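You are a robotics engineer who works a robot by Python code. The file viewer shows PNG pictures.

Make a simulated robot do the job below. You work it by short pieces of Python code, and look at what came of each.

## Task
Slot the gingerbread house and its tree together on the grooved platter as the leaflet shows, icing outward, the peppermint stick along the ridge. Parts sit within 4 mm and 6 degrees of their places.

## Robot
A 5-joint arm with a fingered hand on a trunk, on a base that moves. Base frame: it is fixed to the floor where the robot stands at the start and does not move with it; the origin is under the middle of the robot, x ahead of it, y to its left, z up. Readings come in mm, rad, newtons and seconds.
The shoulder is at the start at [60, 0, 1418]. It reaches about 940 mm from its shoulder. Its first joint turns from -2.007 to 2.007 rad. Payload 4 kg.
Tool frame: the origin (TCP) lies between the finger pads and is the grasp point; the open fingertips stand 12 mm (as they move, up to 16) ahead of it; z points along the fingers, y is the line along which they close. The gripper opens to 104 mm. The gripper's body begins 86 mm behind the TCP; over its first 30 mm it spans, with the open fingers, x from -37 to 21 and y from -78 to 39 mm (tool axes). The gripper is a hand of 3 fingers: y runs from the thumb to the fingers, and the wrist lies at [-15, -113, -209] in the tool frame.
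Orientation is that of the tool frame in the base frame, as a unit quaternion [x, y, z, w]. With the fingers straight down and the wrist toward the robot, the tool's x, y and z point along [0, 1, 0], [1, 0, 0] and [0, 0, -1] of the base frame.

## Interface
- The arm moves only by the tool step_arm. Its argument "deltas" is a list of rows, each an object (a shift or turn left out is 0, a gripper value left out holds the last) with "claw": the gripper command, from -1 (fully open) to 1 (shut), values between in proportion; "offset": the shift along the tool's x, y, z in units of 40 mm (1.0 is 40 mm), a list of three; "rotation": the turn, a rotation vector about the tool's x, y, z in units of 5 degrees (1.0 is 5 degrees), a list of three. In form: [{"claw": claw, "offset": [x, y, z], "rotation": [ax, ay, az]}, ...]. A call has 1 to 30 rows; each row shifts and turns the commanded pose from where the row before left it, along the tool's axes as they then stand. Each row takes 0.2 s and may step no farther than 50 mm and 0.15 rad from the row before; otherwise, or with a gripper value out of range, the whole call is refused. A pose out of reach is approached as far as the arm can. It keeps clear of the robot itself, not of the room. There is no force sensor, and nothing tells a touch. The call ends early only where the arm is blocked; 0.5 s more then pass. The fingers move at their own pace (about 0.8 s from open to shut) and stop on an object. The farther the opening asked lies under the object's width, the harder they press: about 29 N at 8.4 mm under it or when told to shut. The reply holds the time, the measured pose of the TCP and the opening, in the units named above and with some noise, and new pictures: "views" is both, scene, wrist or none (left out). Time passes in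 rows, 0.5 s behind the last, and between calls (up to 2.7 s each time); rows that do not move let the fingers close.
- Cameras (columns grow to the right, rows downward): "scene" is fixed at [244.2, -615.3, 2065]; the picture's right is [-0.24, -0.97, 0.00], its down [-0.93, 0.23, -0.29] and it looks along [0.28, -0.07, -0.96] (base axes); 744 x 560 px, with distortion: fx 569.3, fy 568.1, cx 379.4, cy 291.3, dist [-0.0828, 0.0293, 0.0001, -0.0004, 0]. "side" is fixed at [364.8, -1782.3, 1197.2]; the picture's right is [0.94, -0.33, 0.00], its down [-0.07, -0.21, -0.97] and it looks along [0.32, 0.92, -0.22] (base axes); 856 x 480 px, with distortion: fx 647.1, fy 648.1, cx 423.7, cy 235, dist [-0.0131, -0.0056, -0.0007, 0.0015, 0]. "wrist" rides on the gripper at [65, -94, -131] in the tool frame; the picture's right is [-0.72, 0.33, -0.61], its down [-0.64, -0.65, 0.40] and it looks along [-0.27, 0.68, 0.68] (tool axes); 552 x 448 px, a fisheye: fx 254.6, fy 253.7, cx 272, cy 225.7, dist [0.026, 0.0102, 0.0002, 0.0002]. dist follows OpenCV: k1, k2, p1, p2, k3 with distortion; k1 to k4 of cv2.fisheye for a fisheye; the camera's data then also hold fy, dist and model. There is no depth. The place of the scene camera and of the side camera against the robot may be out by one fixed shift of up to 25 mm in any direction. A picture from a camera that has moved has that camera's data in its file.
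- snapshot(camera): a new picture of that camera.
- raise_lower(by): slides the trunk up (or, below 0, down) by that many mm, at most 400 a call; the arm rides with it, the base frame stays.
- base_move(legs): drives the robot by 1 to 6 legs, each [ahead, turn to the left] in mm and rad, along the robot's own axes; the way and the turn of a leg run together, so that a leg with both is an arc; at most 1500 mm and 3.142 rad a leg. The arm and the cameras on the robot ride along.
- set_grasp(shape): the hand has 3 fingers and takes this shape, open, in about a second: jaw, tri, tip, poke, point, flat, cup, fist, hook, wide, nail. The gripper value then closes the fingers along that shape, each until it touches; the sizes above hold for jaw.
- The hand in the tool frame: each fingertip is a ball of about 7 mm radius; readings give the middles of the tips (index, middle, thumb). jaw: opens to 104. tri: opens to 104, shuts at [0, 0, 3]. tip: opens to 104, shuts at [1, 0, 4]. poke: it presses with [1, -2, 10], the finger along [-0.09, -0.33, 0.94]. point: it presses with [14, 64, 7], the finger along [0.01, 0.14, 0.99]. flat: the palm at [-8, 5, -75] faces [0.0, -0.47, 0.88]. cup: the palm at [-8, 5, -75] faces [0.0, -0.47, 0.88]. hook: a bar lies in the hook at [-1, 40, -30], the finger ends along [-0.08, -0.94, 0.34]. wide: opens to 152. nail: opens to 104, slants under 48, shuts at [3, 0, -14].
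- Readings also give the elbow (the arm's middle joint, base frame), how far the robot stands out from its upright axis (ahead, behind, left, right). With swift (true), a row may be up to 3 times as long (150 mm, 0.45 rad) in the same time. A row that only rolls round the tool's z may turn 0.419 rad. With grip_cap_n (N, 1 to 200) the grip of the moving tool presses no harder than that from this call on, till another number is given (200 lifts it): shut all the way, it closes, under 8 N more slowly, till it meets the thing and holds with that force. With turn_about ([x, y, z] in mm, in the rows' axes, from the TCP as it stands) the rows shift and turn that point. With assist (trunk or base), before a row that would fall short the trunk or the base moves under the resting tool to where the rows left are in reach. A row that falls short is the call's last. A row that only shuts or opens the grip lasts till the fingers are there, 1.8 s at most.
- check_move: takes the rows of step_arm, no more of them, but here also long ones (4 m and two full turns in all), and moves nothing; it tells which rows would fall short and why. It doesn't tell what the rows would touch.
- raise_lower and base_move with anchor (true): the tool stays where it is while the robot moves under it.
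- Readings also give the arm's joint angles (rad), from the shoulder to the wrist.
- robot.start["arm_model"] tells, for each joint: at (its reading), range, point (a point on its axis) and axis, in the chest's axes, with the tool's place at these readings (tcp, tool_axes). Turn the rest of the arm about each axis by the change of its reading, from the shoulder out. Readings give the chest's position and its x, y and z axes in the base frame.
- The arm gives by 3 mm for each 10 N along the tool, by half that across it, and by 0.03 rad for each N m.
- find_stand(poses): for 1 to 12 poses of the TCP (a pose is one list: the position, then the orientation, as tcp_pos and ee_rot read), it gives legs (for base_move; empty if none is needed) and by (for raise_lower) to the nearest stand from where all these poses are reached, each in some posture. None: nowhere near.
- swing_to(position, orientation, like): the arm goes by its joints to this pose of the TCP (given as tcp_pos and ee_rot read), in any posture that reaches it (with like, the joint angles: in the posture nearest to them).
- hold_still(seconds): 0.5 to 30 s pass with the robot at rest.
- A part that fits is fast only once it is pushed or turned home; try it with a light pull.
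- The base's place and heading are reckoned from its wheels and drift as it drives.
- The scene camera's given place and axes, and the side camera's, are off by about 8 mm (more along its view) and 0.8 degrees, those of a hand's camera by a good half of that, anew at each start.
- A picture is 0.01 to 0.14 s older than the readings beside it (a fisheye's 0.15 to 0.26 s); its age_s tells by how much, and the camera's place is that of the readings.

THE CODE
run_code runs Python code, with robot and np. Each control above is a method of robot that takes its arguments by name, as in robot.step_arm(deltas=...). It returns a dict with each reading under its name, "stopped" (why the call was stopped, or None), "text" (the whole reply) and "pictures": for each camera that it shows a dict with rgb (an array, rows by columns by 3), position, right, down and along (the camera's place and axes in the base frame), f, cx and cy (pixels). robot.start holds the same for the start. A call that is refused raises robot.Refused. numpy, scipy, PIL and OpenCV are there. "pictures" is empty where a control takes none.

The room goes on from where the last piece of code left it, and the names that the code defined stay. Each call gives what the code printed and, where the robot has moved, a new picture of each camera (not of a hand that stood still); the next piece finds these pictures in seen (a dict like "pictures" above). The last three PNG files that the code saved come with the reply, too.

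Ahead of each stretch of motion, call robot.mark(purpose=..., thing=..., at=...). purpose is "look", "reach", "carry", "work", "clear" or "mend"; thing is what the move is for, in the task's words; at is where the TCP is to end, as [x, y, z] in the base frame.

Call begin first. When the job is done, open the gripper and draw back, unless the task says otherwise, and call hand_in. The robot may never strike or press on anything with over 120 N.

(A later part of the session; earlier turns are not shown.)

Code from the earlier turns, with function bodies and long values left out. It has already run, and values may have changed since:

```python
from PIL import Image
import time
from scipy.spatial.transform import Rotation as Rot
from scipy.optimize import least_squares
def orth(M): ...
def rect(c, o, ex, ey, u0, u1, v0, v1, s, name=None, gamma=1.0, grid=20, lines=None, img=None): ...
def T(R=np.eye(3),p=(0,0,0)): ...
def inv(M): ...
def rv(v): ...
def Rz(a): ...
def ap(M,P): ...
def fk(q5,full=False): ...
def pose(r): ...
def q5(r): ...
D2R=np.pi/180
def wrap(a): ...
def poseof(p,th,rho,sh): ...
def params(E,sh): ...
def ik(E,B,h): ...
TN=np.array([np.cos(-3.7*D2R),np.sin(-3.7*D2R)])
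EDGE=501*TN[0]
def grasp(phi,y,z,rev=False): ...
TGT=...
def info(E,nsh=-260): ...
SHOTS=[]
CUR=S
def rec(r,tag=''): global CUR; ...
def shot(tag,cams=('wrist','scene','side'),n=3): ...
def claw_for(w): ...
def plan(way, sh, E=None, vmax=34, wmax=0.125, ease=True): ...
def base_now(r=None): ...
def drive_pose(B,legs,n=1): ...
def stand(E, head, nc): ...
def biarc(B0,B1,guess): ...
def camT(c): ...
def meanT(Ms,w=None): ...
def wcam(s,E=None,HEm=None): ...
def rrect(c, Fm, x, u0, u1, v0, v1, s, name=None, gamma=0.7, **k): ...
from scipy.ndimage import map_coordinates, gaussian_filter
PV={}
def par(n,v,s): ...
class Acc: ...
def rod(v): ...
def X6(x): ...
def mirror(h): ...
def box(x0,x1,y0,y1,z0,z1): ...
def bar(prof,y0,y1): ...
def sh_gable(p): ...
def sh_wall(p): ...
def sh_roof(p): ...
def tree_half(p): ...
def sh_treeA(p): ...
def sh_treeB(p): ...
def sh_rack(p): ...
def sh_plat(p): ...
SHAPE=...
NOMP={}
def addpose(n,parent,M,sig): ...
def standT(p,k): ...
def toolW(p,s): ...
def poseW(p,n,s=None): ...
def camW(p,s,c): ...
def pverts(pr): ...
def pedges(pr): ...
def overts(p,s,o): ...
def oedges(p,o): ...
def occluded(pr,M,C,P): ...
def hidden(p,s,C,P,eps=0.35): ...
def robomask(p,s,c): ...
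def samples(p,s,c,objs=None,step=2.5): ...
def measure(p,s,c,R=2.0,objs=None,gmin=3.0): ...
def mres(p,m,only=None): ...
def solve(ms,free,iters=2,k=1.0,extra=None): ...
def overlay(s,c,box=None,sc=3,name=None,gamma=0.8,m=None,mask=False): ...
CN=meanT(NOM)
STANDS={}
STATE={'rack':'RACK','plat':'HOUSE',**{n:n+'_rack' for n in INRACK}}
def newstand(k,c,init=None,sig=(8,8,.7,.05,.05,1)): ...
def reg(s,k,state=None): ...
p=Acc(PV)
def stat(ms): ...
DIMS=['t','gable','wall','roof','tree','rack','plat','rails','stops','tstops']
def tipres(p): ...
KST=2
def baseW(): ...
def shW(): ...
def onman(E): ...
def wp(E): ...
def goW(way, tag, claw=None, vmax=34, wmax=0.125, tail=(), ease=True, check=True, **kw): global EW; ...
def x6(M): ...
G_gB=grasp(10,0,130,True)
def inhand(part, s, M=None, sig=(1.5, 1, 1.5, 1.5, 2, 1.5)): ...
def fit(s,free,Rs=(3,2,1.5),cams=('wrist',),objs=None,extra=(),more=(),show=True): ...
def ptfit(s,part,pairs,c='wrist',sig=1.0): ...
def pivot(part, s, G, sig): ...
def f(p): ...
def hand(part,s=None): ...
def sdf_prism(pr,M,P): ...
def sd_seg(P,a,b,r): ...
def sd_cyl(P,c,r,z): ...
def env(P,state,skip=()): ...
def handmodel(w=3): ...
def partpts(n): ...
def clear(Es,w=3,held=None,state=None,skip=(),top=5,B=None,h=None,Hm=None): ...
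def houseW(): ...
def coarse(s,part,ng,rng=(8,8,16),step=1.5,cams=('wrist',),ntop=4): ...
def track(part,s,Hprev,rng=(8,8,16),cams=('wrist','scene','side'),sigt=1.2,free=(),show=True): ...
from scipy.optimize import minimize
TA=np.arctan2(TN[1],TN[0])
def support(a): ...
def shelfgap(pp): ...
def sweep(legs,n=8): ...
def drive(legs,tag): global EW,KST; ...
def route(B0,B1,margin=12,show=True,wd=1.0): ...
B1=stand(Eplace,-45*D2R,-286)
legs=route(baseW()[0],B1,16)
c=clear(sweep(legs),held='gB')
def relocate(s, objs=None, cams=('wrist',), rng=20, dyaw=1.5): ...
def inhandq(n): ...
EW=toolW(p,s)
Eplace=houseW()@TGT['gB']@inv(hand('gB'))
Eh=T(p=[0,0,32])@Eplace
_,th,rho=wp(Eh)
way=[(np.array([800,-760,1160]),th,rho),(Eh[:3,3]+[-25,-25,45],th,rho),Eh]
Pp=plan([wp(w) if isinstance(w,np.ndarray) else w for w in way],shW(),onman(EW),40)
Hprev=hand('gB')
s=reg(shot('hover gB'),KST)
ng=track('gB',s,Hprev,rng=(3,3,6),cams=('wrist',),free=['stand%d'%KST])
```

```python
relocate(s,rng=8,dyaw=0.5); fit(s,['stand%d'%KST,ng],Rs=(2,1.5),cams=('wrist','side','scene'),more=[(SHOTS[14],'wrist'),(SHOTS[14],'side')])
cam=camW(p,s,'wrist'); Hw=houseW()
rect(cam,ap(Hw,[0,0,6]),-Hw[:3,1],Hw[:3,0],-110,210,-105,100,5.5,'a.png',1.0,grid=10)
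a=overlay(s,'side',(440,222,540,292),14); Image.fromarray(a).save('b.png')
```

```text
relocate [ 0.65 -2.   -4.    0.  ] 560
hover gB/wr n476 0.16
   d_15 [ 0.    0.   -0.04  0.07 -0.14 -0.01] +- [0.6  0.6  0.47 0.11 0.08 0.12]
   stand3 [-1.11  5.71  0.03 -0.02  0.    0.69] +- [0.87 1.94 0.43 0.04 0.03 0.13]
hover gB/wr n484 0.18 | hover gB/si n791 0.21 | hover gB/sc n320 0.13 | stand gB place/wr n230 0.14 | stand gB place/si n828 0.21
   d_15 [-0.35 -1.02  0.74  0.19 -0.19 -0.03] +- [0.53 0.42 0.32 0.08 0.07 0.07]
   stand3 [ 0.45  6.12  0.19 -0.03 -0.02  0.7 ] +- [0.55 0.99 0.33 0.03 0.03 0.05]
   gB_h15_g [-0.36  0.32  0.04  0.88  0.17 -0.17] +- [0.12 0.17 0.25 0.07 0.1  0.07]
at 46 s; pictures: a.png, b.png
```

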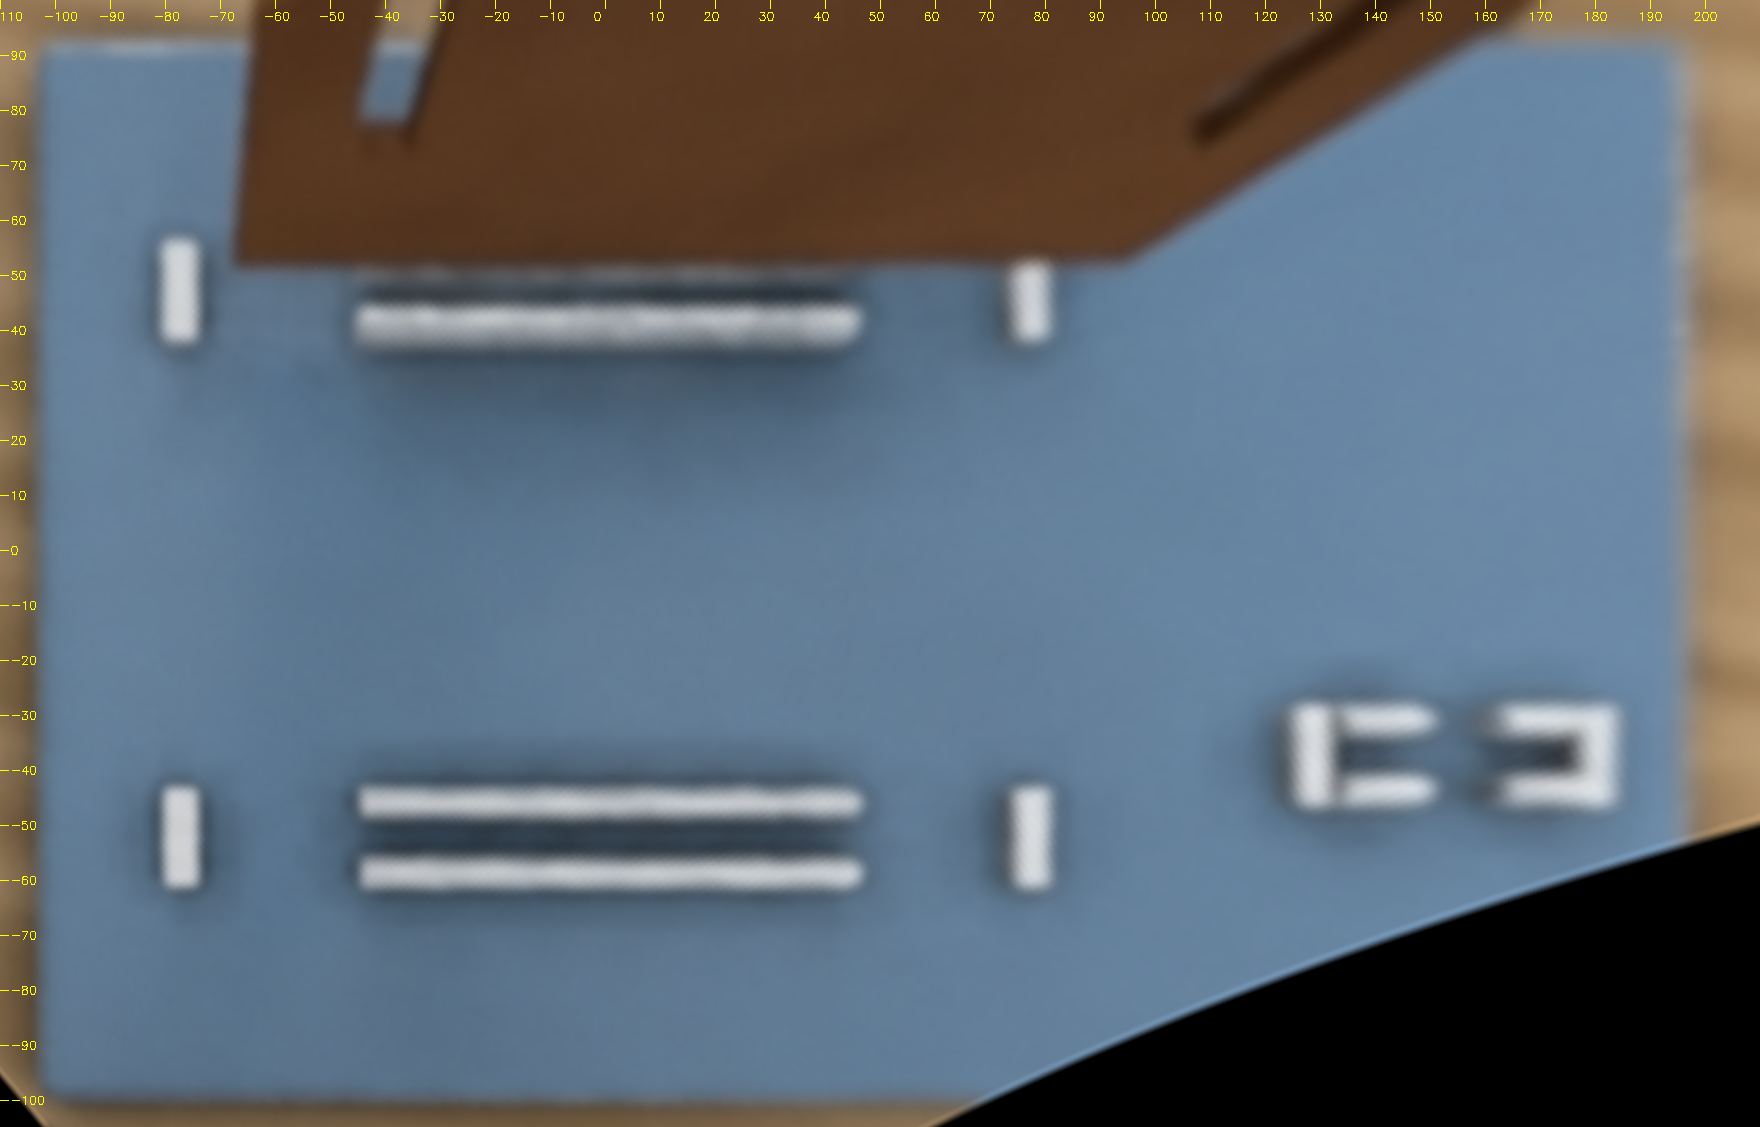

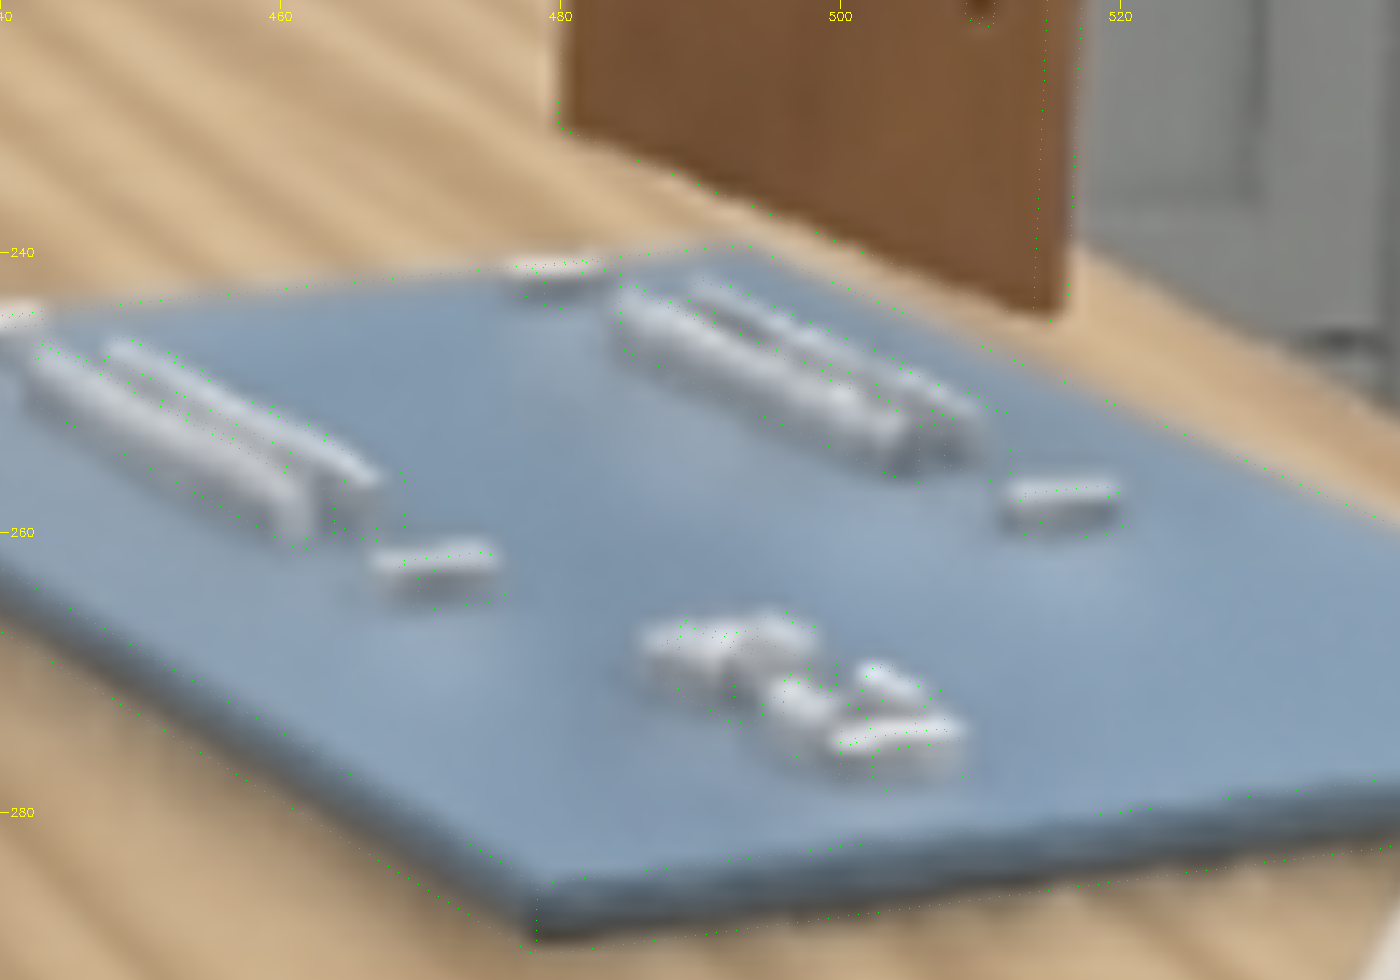

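```python
src=open('fit.py').read()
a=src.index('def samples'); b=src.index('from scipy.spatial import cKDTree'); ss=src[a:b]
ss=ss.replace("out.append(np.c_[np.full(len(t),oi),a,b,t,u,-d[:,1],d[:,0],P,end][ok])","pid=np.concatenate([np.full(len(pverts(pr)),i) for i,pr in enumerate(SHAPE[o](p))]); out.append(np.c_[np.full(len(t),oi),a,b,t,u,-d[:,1],d[:,0],P,end,pid[a]][ok])")
exec(ss)
mm=open('measure.py').read()
mm=mm.replace("if len(prs)>1: h[k]=True","if o=='plat':\n                    for i,pr in enumerate(prs):\n                        kk=k&(A[:,12]==i)\n                        if kk.any(): h[kk]=occluded(pr,M,cam.pos,far[kk])\n                elif len(prs)>1: h[k]=True")
exec(mm); open('measure.py','w').write(ss+'\n'+mm)
def sh_plat(p):
    x0,x1,y0,y1,th=p('plat'); gx,gc,w,hh,rl=p('rails2'); sy,sw,sx,shh=p('stops'); tx,ty,ta,tb,ts=p('tstops')
    o=[box(x0,x1,y0,y1,-th,0)]
    def pair(x,ya,yb): return [box(x+s*gc-w,x+s*gc+w,ya,yb,hh-.02,hh) for s in(-1,1)]
    for x in(-gx,gx): o+=pair(x,-rl,rl)+[box(x-sx,x+sx,s*sy-sw,s*sy+sw,shh-.02,shh) for s in(-1,1)]
    o+=pair(tx,ty+ta,ty+tb)+pair(tx,ty-tb,ty-ta)+[box(tx-sx,tx+sx,ty+s*ts-sw,ty+s*ts+sw,shh-.02,shh) for s in(-1,1)]
    return o
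SHAPE['plat']=sh_plat
par('rails2',[50,6.45,2.7,8.5,45],[1,.5,.6,1.5,2]); par('stops',[77.4,3.2,9.3,5.5],[1,.6,1,1.5]); par('tstops',[-34.8,-154,6.5,21,26],[2,2,2,2,2]); par('plat',[-98.6,98.2,-202.9,103.4,7.5],[2,2,2,2,1])
NOMP['HOUSE']=('W',houseW()@T(p=[-2.4,0,0])); PV['HOUSE'][:]=0
DIMS=[d for d in DIMS if d!='rails']+['rails2']
VIEWS=[(SHOTS[i],'wrist') for i in (0,3,4,5,6,8,11,14,15)]+[(SHOTS[0],'scene'),(SHOTS[0],'side')]+[(SHOTS[i],c) for i in(10,11,14,15) for c in('side',)]+[(SHOTS[i],'scene') for i in(10,11)]+[(SHOTS[10],'wrist')]
def allfree(views):
    f=['he','shift','scene','side','RACK','HOUSE']
    for s_,c in views:
        f+=['d_%d'%s_['id']]+(['stand%d'%s_['stand']] if s_['stand'] else [])
        for o,n in s_['state'].items(): f.append(n+'_g' if n+'_g' in PV else n)
    return list(dict.fromkeys(f))
t0=time.time()
for R in (2,1.5,1.5):
    ms=[measure(p,a,c,R) for a,c in VIEWS]; sd=solve(ms,allfree(VIEWS)+DIMS,1)
print(stat(ms),time.time()-t0)
for n in ['he','HOUSE','stand3','d_15']+DIMS: print(n,PV[n].round(2))
def err(part,tgt,s=None):
    s=s or SHOTS[-1]; return x6(inv(houseW()@TGT[tgt])@poseW(p,s['state'][part],s))
print('gable against its place',err('gB','gB'))
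overlay(s,'wrist',(40,230,290,445),6,'a.png')
```

```text
start/wr n420 0.29 | drive1a/wr n654 0.27 | drive1b/wr n1077 0.14 | roll8/wr n980 0.20 | roll17/wr n1707 0.15 | pre gB/wr n1464 0.16 | turned gB/wr n1060 0.16 | stand gB place/wr n353 0.12 | hover gB/wr n1020 0.20 | start/sc n1510 0.13 | start/si n950 0.22 | lift gB/si n986 0.21 | turned gB/si n942 0.22 | stand gB place/si n1023 0.21 | hover gB/si n983 0.21 | lift gB/sc n1496 0.14 | turned gB/sc n1532 0.13 | lift gB/wr n1444 0.17 13.475854873657227
he [ 0.91 -5.49 -1.61  0.12  0.15 -0.6 ]
HOUSE [ 2.53 -2.96 -0.58  0.02 -0.    0.06]
stand3 [ 2.27  4.84 -0.04 -0.04  0.02  0.59]
d_15 [-0.41 -0.36  0.54  0.01 -0.29 -0.09]
t [5.66]
gable [ 73.71 149.6    1.    54.99   3.99  39.54  43.37  60.88  13.8 ]
wall [68.66 84.35 50.19  4.06 42.09]
roof [ 75.8  104.95  50.05   4.31  41.06  64.33]
tree [22.63 12.98 41.25 19.77 44.06 29.16 12.78 66.4  21.45 95.8   4.35 45.02]
rack [ 252.31 -359.04    8.35   74.91   55.01    3.96    6.53   14.11   -4.9  -354.26]
plat [ -98.4    98.85 -203.89  103.85    9.28]
stops [77.85  2.87  8.86  5.5 ]
tstops [ -35.01 -155.09    6.95   22.24   26.  ]
rails2 [49.76  6.53  2.57  8.92 45.1 ]
gable against its place [ 2.39  4.52 31.36  0.51 -0.88  0.07]
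at 46 s; pictures: a.png
```

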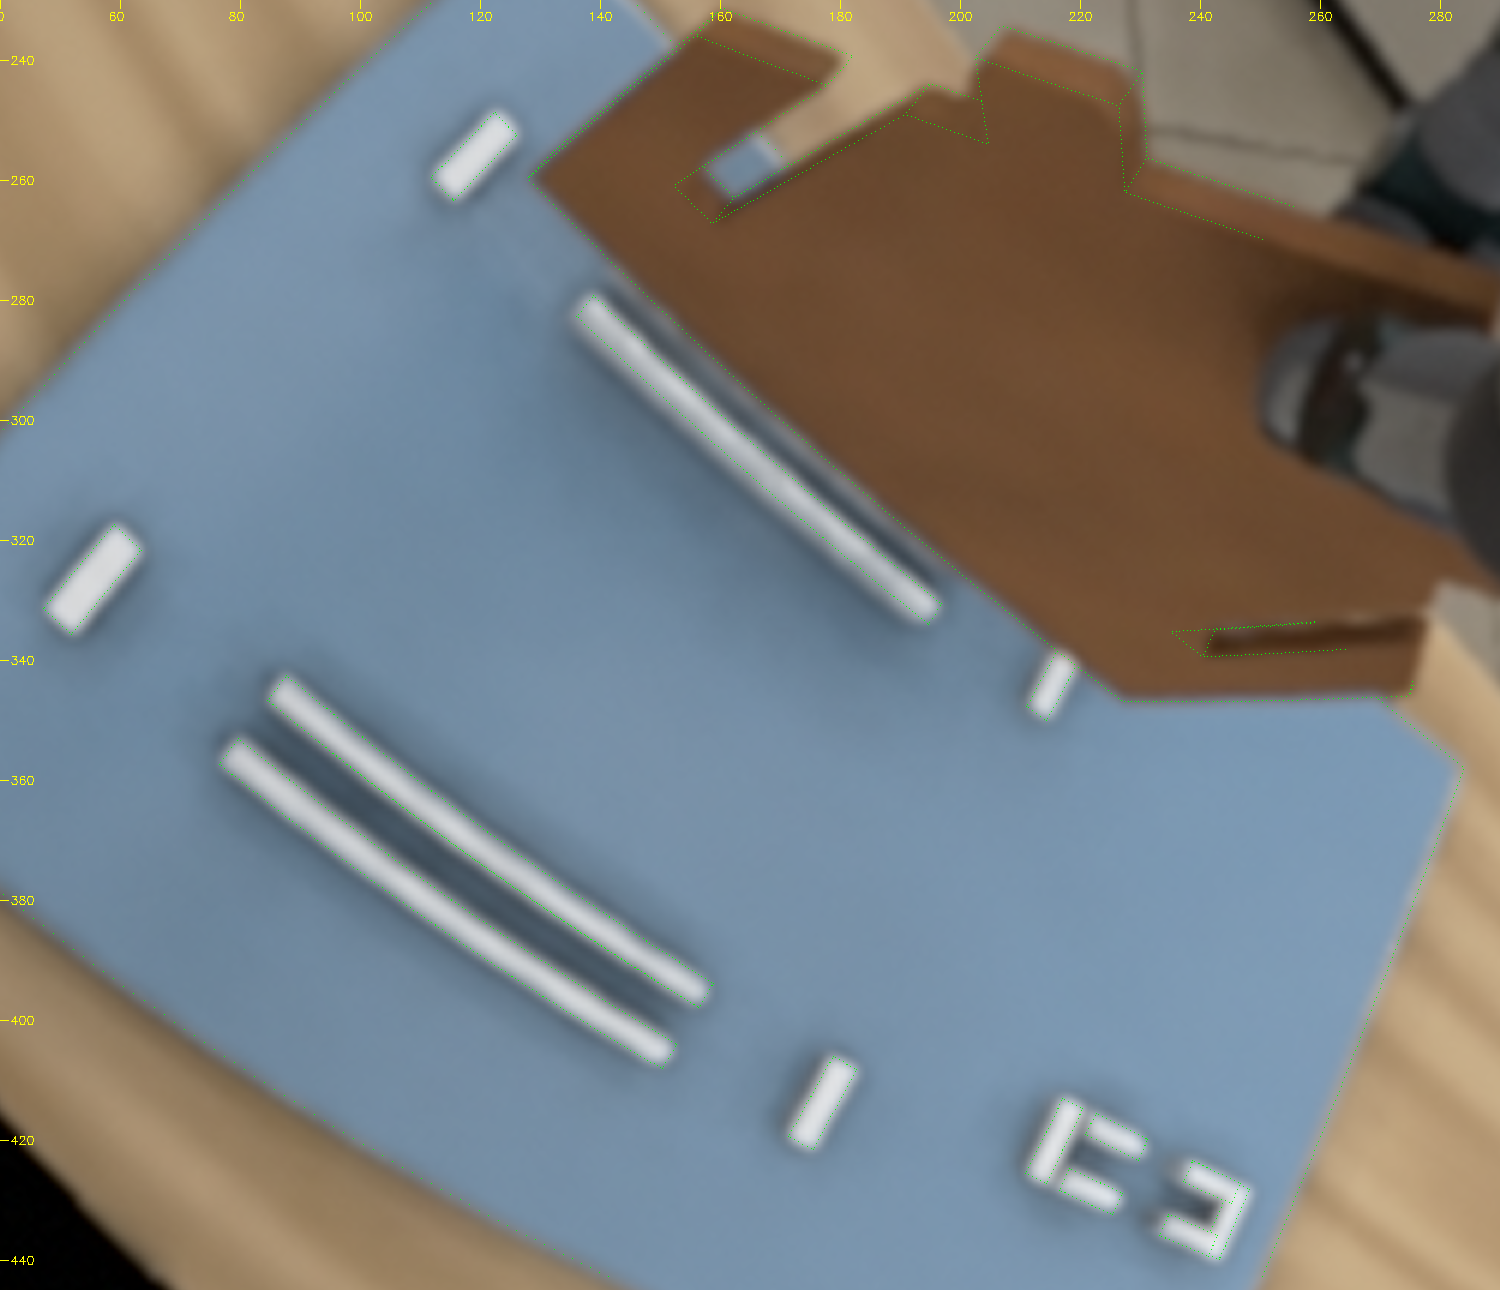

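```python
def aim(Hm,goal,w=(1,1,1,.5,1,1.3),at=(0,0,0),show=True):
    sh=shW(); E=goal@inv(Hm); p0,th,rho=wp(E); C=T(p=at)
    def e6(x):
        D=inv(goal@C)@poseof(x[:3],x[3]*D2R,x[4]*D2R,sh)@Hm@C; return np.r_[D[:3,3],Rot.from_matrix(D[:3,:3]).as_rotvec()/D2R]
    x=least_squares(lambda x:e6(x)*np.array(w),np.r_[p0,th/D2R,rho/D2R]).x
    if show: print('  best reachable error',e6(x).round(2))
    return poseof(x[:3],x[3]*D2R,x[4]*D2R,sh)
def up(dz): return T(p=[0,0,dz])
def look(tag,part=None,cams=('wrist','side','scene'),rng=(3,3,4.5),free=(),show=False,sigt=1.2):
    global EW
    Hprev=hand(part) if part else None
    s=reg(shot(tag),KST)
    # start from where the plan says the tool is
    D=inv(standT(p,KST)@s['Ef'])@EW; PV['d_%d'%s['id']][:]=0.5*x6(D)
    static=[o for o in s['state'] if o!=part]
    fit(s,[],Rs=(3,2),objs=static,show=False)
    if part: track(part,s,Hprev,rng=rng,cams=cams,free=free,show=show,sigt=sigt)
    else: fit(s,list(free),Rs=(2,1.5),cams=cams,show=show)
    EW=toolW(p,s); print('  tool against plan',(PV['d_%d'%s['id']]-x6(D)).round(2), 'd',PV['d_%d'%s['id']].round(2)); return s
EW=toolW(p,s); Et=aim(hand('gB'),houseW()@up(15)@TGT['gB'])
r=goW([Et],'align gB',vmax=8,tail=[None,None])
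s=look('align gB','gB'); print('gable against its place',err('gB','gB'))
overlay(s,'wrist',(100,230,260,370),9,'a.png')
```

```text
best reachable error [-0.   -0.   -0.    0.18 -0.01 -0.02]
rows 4 joint margins [1.26 1.35 1.02 1.95 2.79] max wrist dist 638 off 0.00 deg
align gB t 46.9 stop None tcp [959.4, -565.4, 1016.5] w 3.7 q [-0.702  1.354  1.042  0.04  -0.204] base [185.8, -484.6, -0.768] chest [186.5, -484.3, 1418.5]
  reading - plan (tool axes) mm [ 0.7  2.  -3.2] deg [ 0.02 -0.04 -0.05] tips [[1.5, 4.9, 3.5], [-10.4, 6.1, 3.1], [-2.1, -8.7, 0.9]]
  tool against plan [-0.25  1.94 -0.82 -0.24 -0.12 -0.01] d [-0.71  0.05  1.93 -0.28 -0.14  0.  ]
gable against its place [-1.43  0.48 16.38  0.43 -0.08  0.05]
at 47 s; pictures: scene, wrist, side, a.png
```

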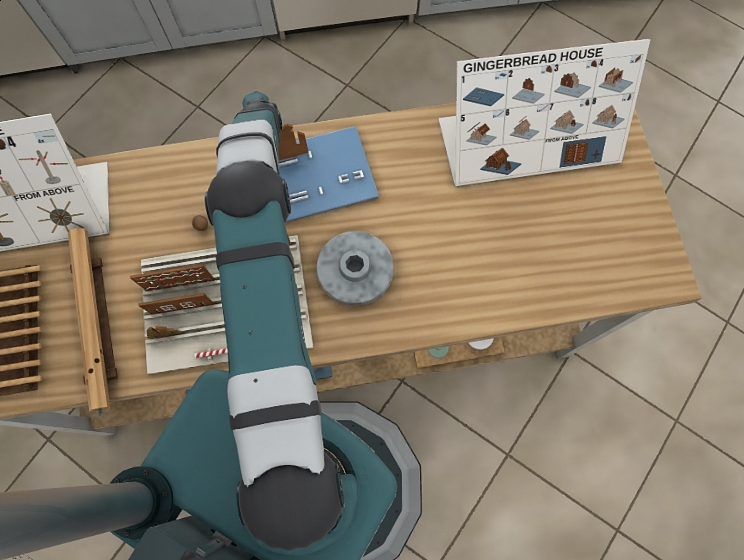

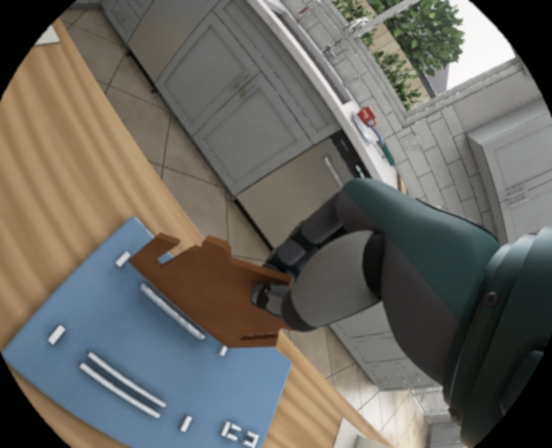

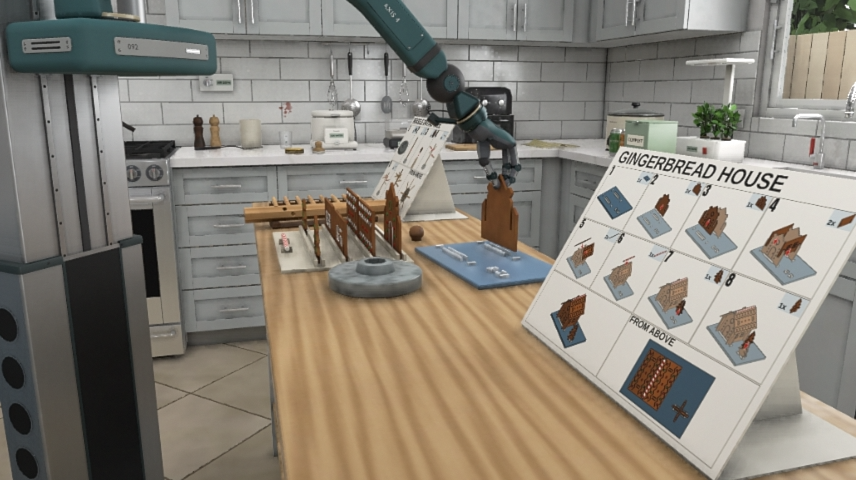

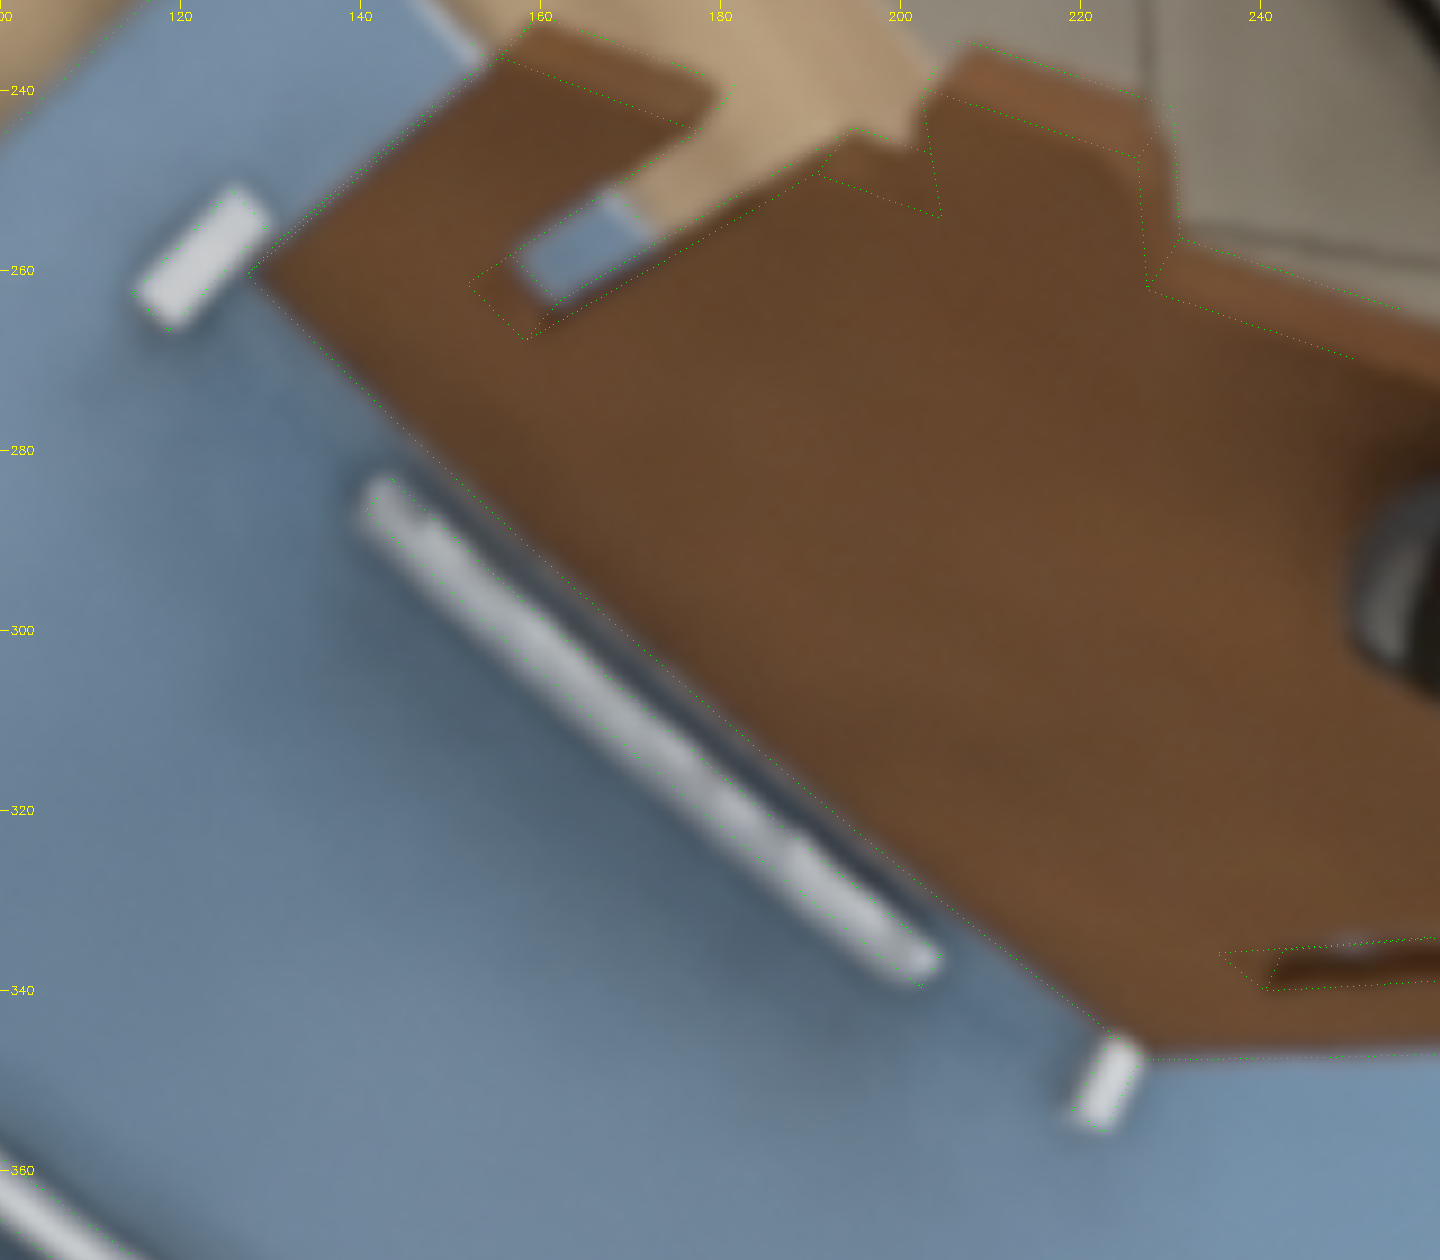

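```python
for a in SHOTS[8:]:
    Tr=toolW(p,a); S_=standT(p,a['stand']); r_=a['r']; F=S_@T(orth(np.array(r_['chest axes']).T),r_['chest position'])@fk(q5(r_))
    print('%-15s'%a['tag'],'tcp',x6(inv(Tr)@S_@a['E']),'cam',x6(inv(Tr)@S_@camT(a['wrist'])@inv(CN)),'fk',x6(inv(Tr)@F))
a=SHOTS[16]
for cams in (('wrist',),('wrist','side')):
    fit(a,[a['state']['gB']+'_g'],Rs=(1.5,1.5),cams=cams,show=False); print(cams,err('gB','gB'),PV['d_16'].round(2))
print(robot.check_move(deltas=[{'offset':[0,0,0]}])['text'], ap(pose(CUR),CUR['fingertips']))
```

```text
pre gB          tcp [ 0.24  0.44  0.73  0.01 -0.14 -0.11] cam [-1.12 -0.28  0.45  0.1  -0.01 -0.1 ] fk [ 0.1   0.26 -0.48  0.11 -0.01 -0.  ]
grip gB         tcp [ 0.2  -0.56 -0.15  0.15 -0.01  0.12] cam [-0.37 -1.46  0.3   0.1   0.12  0.13] fk [-0.    0.99 -0.32  0.02 -0.01  0.02]
lift gB         tcp [ 1.28 -0.43  0.54  0.06 -0.16  0.14] cam [-0.69  0.37  0.44  0.13  0.01  0.01] fk [ 0.44  0.98  0.51 -0.03 -0.08  0.06]
turned gB       tcp [-0.8  -0.81  0.15  0.12  0.01 -0.02] cam [ 0.26  0.25 -2.07 -0.02  0.03 -0.  ] fk [-0.82 -0.62 -1.2  -0.14  0.02  0.02]
hold gB         tcp [-1.47 -0.39 -0.44  0.17 -0.    0.05] cam [-0.31  0.65 -2.67  0.03  0.02  0.07] fk [-1.37 -0.22 -1.81 -0.09  0.01  0.09]
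hold gB         tcp [-1.48 -0.41 -0.45  0.16 -0.    0.05] cam [-0.33  0.64 -2.68  0.02  0.02  0.07] fk [-1.4  -0.24 -1.81 -0.1   0.01  0.09]
stand gB place  tcp [-1.05 -0.22  0.82 -0.05 -0.03 -0.01] cam [ 0.11  0.47  0.14 -0.06 -0.12 -0.03] fk [ 0.76  0.8  -0.38 -0.23 -0.12 -0.07]
hover gB        tcp [ 0.43 -0.52 -0.56 -0.05  0.28  0.11] cam [ 0.38  1.47 -0.52  0.05  0.29  0.05] fk [ 0.35  0.88 -1.24  0.    0.26  0.17]
align gB        tcp [ 0.99  0.09 -2.41  0.25  0.08 -0.04] cam [ 0.36 -0.21 -1.34  0.31  0.21  0.05] fk [ 0.97  0.86 -2.02  0.17  0.13 -0.04]
('wrist',) [-1.5   0.55 16.16  0.5  -0.05  0.01] [-0.65 -0.02  1.96 -0.3  -0.16  0.  ]
('wrist', 'side') [-1.43  0.47 16.38  0.43 -0.08  0.06] [-0.71  0.05  1.93 -0.28 -0.14  0.  ]
every row is in reach
fingertips at the last pose, as now bent (base frame): [[963.0, -564.0, 1012.0], [965.0, -577.0, 1014.0], [950.0, -569.0, 1014.0]] [[ 964.344 -563.885 1013.069]
 [ 966.595 -575.462 1015.095]
 [ 950.996 -568.439 1015.474]]
at 47 s; pictures: scene, wrist, side
```

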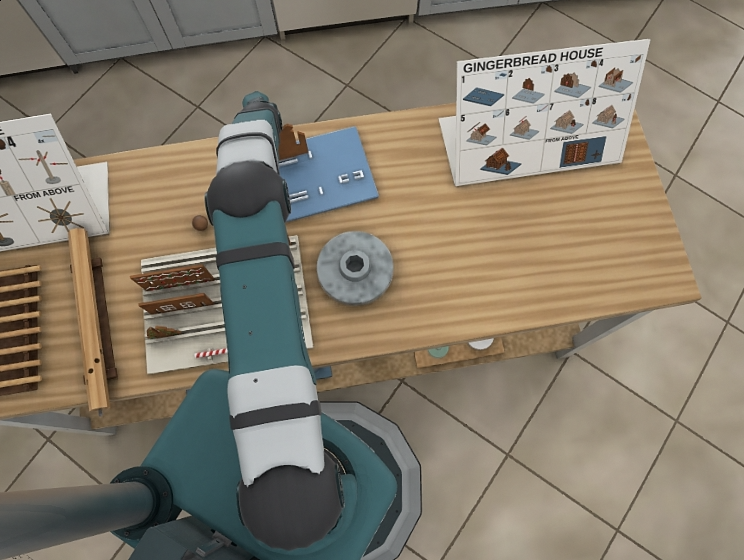

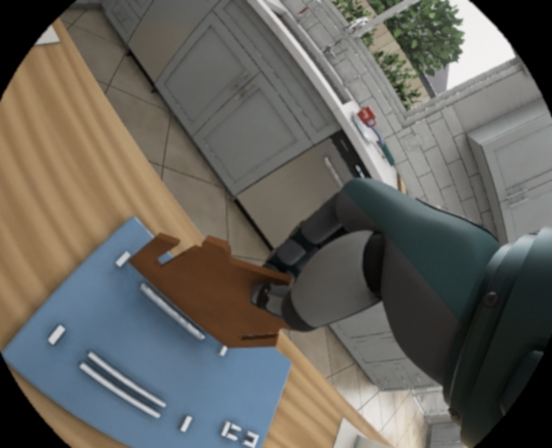

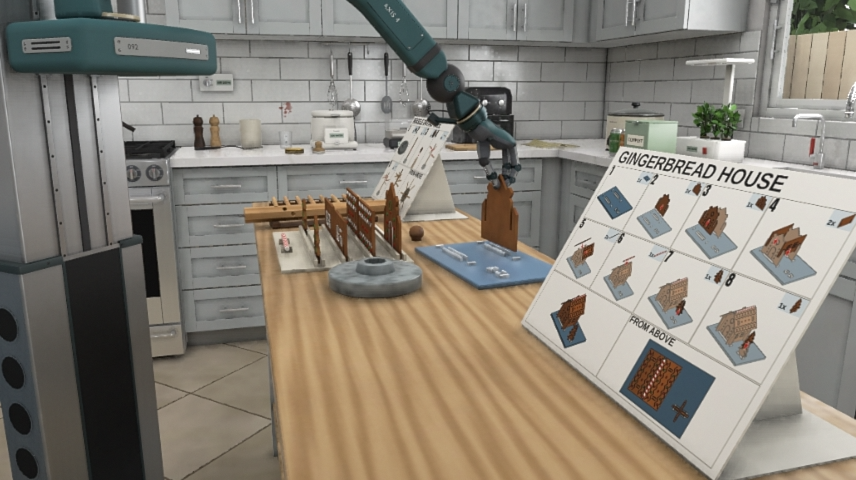

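```python
EW=toolW(p,a); Hm=hand('gB'); tg=lambda dz,dx=0,dy=0:aim(Hm,houseW()@TGT['gB']@T(p=[dx,dy,dz]),show=False)
r=goW([tg(12,-0.3),tg(5,-0.3)],'enter gB',vmax=4,tail=[None,None],check=False)
s=look('enter gB','gB'); print('gable against its place',err('gB','gB'),'moved in hand',x6(hand('gB')@inv(Hm)))
overlay(s,'wrist',(100,230,260,370),9,'a.png')
```

```text
rows 4 joint margins [1.25 1.32 0.99 1.98 2.8 ] max wrist dist 641 off 0.00 deg
enter gB t 48.2 stop None tcp [957.0, -566.0, 1003.3] w 3.7 q [-0.702  1.381  1.028  0.03  -0.204] base [185.8, -484.6, -0.768] chest [186.5, -484.3, 1418.5]
  reading - plan (tool axes) mm [ 0.6 -1.2 -0.6] deg [ 0.32 -0.03 -0.15] tips [[1.5, 4.9, 3.5], [-10.4, 6.1, 3.1], [-2.1, -8.7, 0.9]]
  tool against plan [-0.03 -0.67  0.06  0.15 -0.03 -0.16] d [-0.93  0.11  0.19 -0.19 -0.09 -0.02]
gable against its place [ 0.3  -0.03  4.66  0.18 -0.08  0.08] moved in hand [-0.15  0.2   0.29 -0.09  0.16  0.05]
at 48 s; pictures: scene, wrist, side, a.png
```

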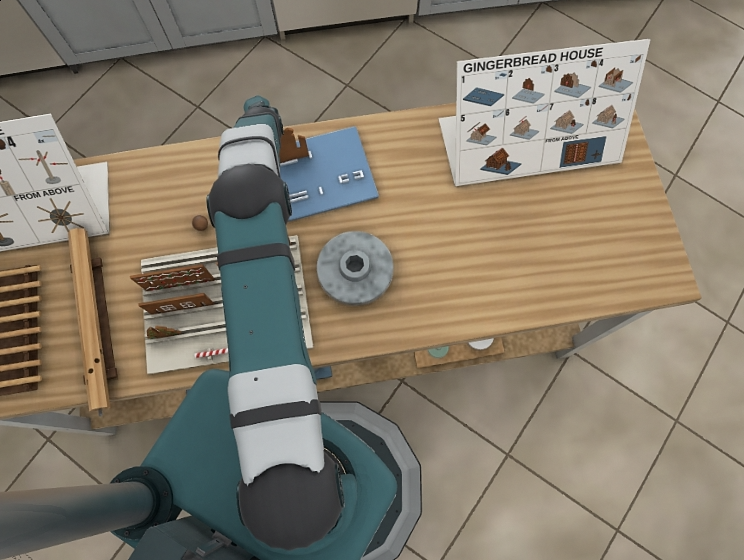

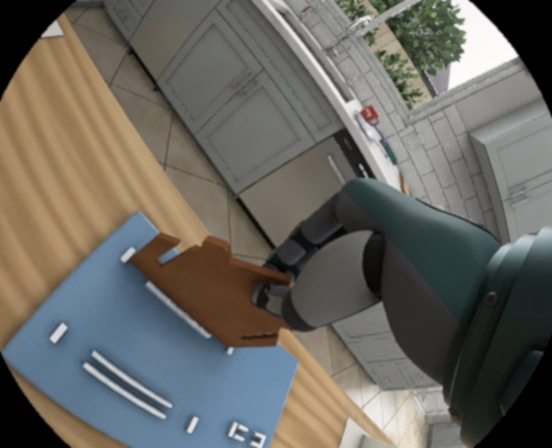

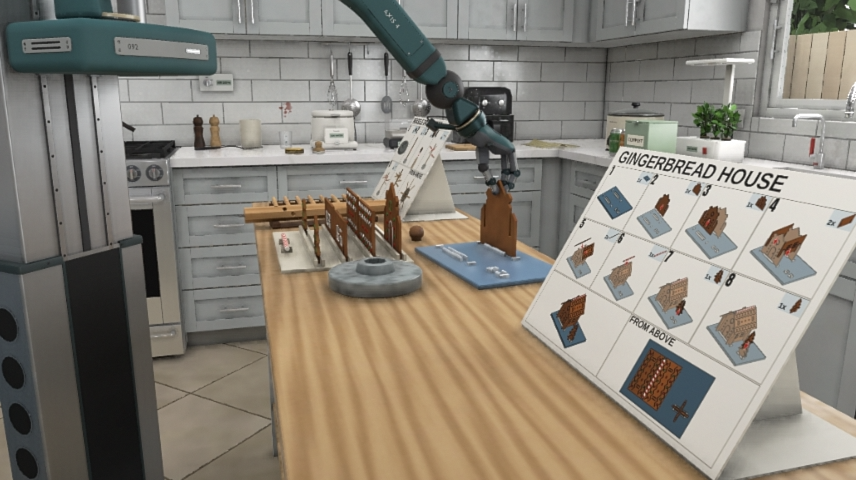

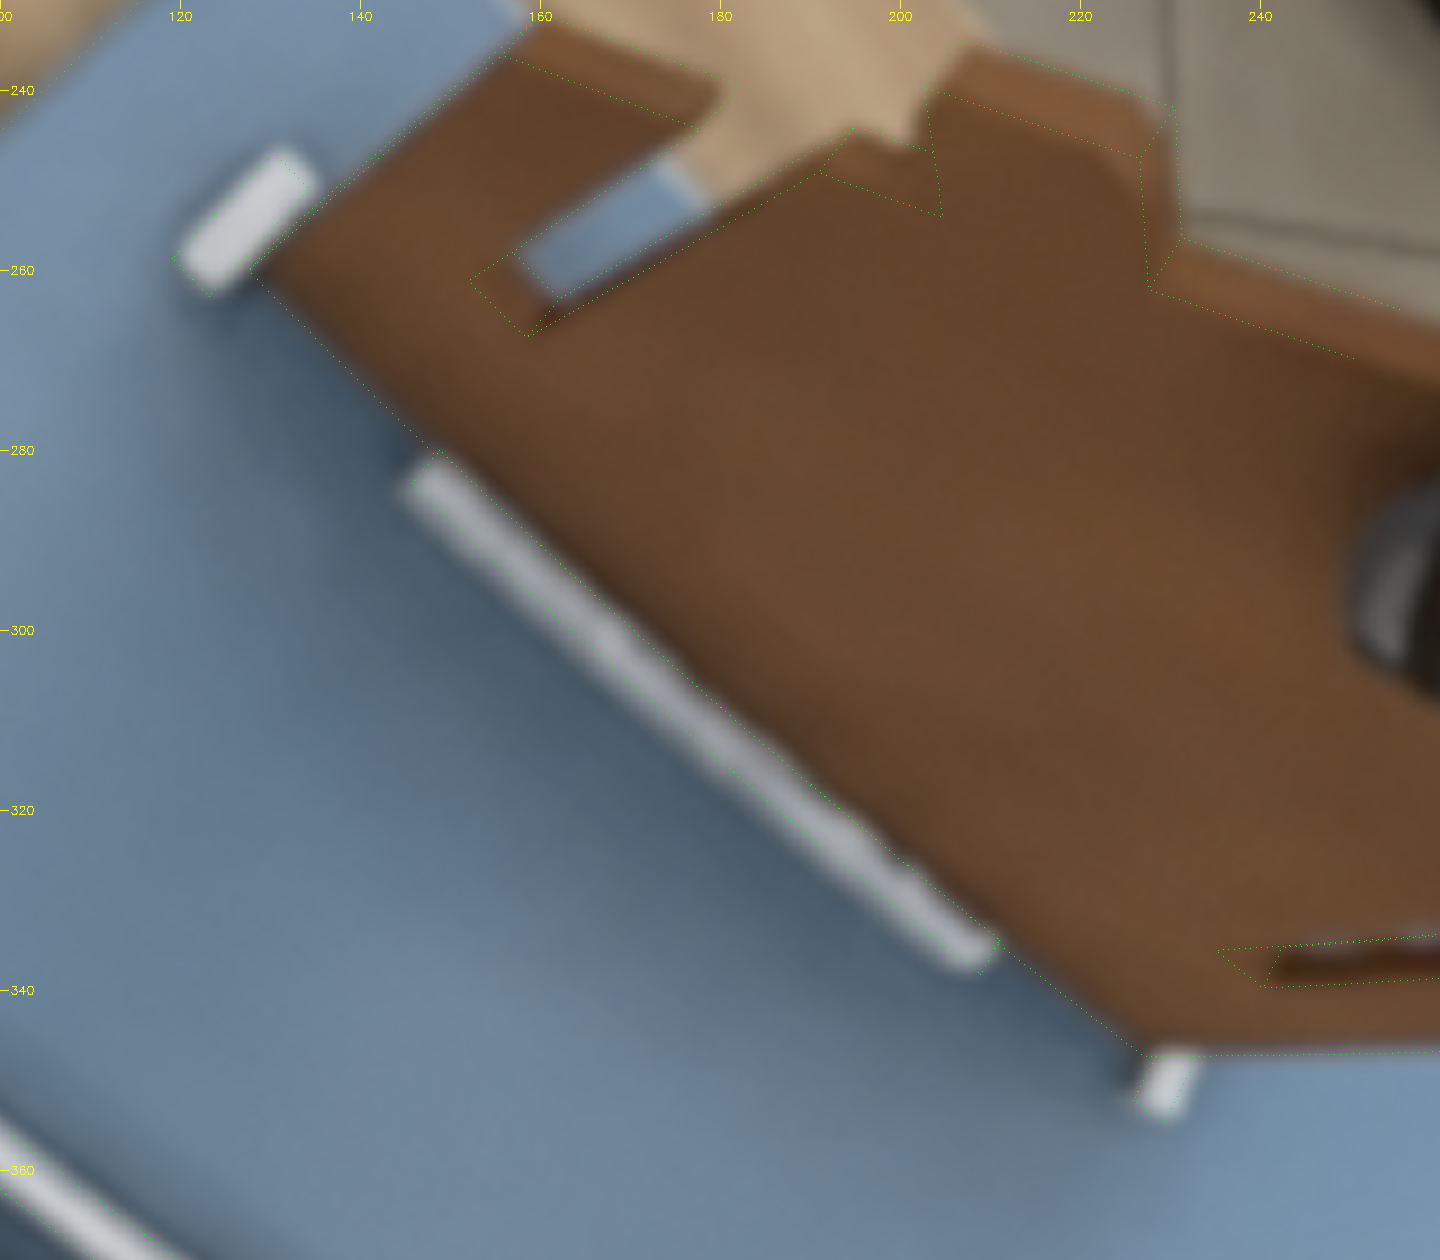

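```python
Hm=hand('gB')
r=goW([tg(-1.5,0)],'seat gB',vmax=3,tail=[None,None],check=False)
s=look('seat gB','gB'); print('gable against its place',err('gB','gB'),'moved in hand',x6(hand('gB')@inv(Hm)))
```

```text
rows 4 joint margins [1.26 1.31 0.98 1.98 2.8 ] max wrist dist 643 off 0.00 deg
seat gB t 49.5 stop None tcp [956.5, -565.6, 999.6] w 3.9 q [-0.702  1.393  1.016  0.028 -0.204] base [185.8, -484.6, -0.768] chest [186.2, -484.2, 1418.5]
  reading - plan (tool axes) mm [ 0.8 -1.  -3.2] deg [ 0.16 -0.09 -0.09] tips [[1.5, 4.9, 3.5], [-10.4, 6.1, 3.1], [-2.1, -8.7, 0.9]]
  tool against plan [-0.26  0.07 -2.27 -0.05 -0.04 -0.1 ] d [-1.13  0.83  0.31 -0.22 -0.04 -0.01]
gable against its place [ 0.18 -0.73  1.08 -0.13 -0.05  0.18] moved in hand [ 0.   -0.02 -0.3   0.07  0.35 -0.09]
at 50 s; pictures: scene, wrist, side
```

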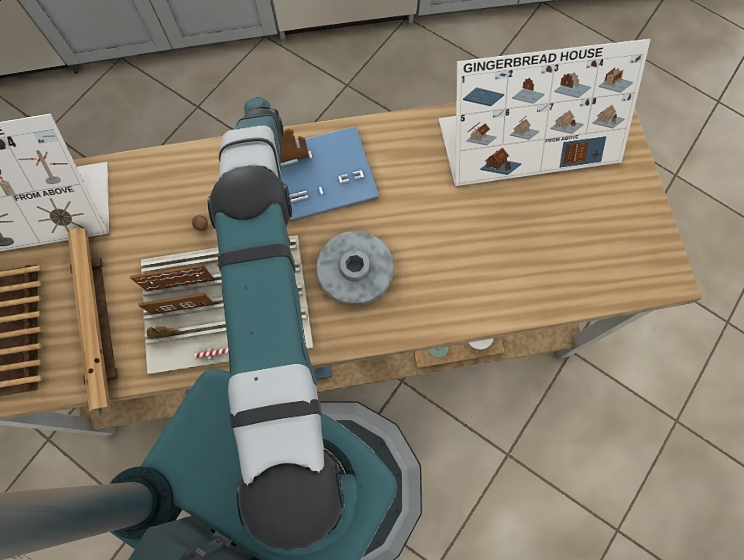

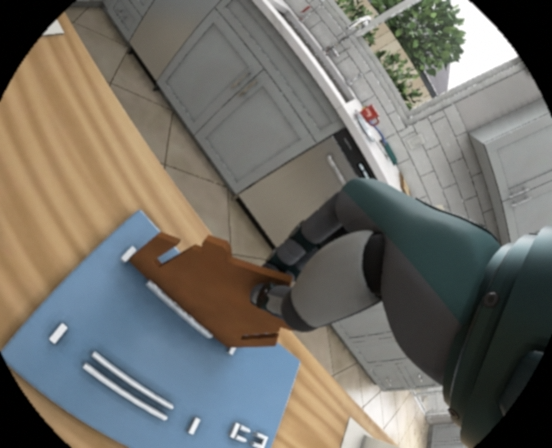

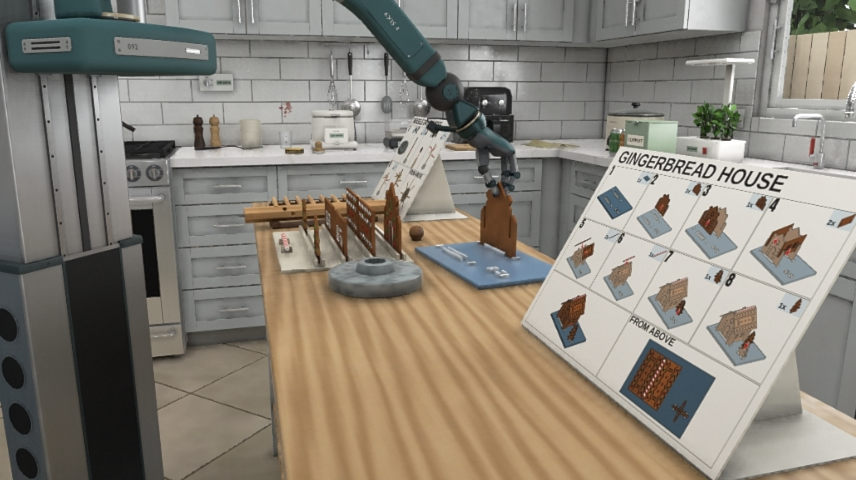

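```python
def placed(part,s,tgt,sig=(1,1.5,1,.3,1.5,.7)):
    n='%s_p%d'%(part,s['id']); addpose(n,'HOUSE',TGT[tgt],sig); PV[n][:]=err(part,tgt,s); STATE[part]=n; return n
def twisted(G,tw,tx=0): return G@inv(T(rv([tx*D2R,0,0])@rv([0,0,tw*D2R])))
def bestphi(partW,mk,lo,hi):
    from scipy.optimize import brentq
    return brentq(lambda a:params(partW@mk(a),shW())[3],lo,hi)
nB=placed('gB',s,'gB')
mk=lambda a:twisted(grasp(a,0,130),8,1.5)
ph=bestphi(poseW(p,'gF_rack'),mk,-20,20); G_gF=mk(ph); print('phi',ph); Epick=poseW(p,'gF_rack')@G_gF
robot.mark(purpose='clear',thing='back gable of the gingerbread house',at=(EW[:3,3]+[0,0,50]).tolist())
r=goW([],'open gB',tail=[claw_for(w) for w in (5,9,14,20,24)])
robot.mark(purpose='reach',thing='front gable of the gingerbread house',at=Epick[:3,3].tolist())
_,th,rho=wp(EW); _,th2,rho2=wp(Epick)
way=[(EW[:3,3]+[0,0,36],th,rho),(EW[:3,3]+[-60,25,66],th,rho),(Epick[:3,3]+[40,-15,66],th2,rho2),up(42)@Epick]
Pp=plan([wp(w) if isinstance(w,np.ndarray) else w for w in way],shW(),onman(EW),28); assert clear(Pp,w=24)>3
r=goW(way,'to gF',vmax=28,claw=claw_for(26),tail=[None,None])
s=look('pre gF',free=[nB],show=True); print('back gable against its place',err('gB','gB'))
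overlay(s,'wrist',(20,100,340,440),4,'a.png')
```

```text
phi -0.49839013284730616
open gB t 51.5 stop None tcp [957.9, -567.0, 998.3] w 21.3 q [-0.702  1.395  1.014  0.028 -0.204] base [185.8, -484.6, -0.768] chest [186.4, -484.3, 1418.5]
  reading - plan (tool axes) mm [-0.3  0.1  0.7] deg [ 0.29  0.04 -0.  ] tips [[5.9, 18.8, 3.4], [-10.8, 19.1, 3.4], [-0.8, -19.7, 3.0]]
  clear: thumb-gB 7.9@0, index-gB 10.2@0, middle-gB 10.9@0, thumb-gF 17.7@10, index-gF 18.6@10
rows 11 joint margins [1.14 1.23 0.57 1.54 2.79] max wrist dist 637 off 0.00 deg
to gF t 54.3 stop None tcp [749.9, -483.2, 1040.2] w 23.6 q [-0.822  0.944  2.    -0.469 -0.002] base [185.8, -484.6, -0.768] chest [186.4, -484.3, 1418.5]
  reading - plan (tool axes) mm [ 0.6  0.4 -0.4] deg [0.01 0.39 0.37] tips [[5.2, 19.8, 4.6], [-11.4, 20.6, 3.3], [0.1, -21.1, 2.7]]
pre gF/wr n1704 0.19 | pre gF/si n928 0.19 | pre gF/sc n259 0.18
   d_19 [ 0.43  1.05 -0.17 -0.09  0.03 -0.04] +- [0.09 0.05 0.09 0.02 0.03 0.01]
   gB_p18 [ 0.27 -1.29  0.88 -0.18 -0.1  -0.05] +- [0.27 0.27 0.27 0.19 0.18 0.15]
  tool against plan [ 1.2   1.16 -0.51 -0.04  0.39  0.35] d [ 0.43  1.05 -0.17 -0.09  0.03 -0.04]
back gable against its place [ 0.27 -1.29  0.88 -0.18 -0.1  -0.05]
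at 54 s; pictures: scene, wrist, side, a.png
```

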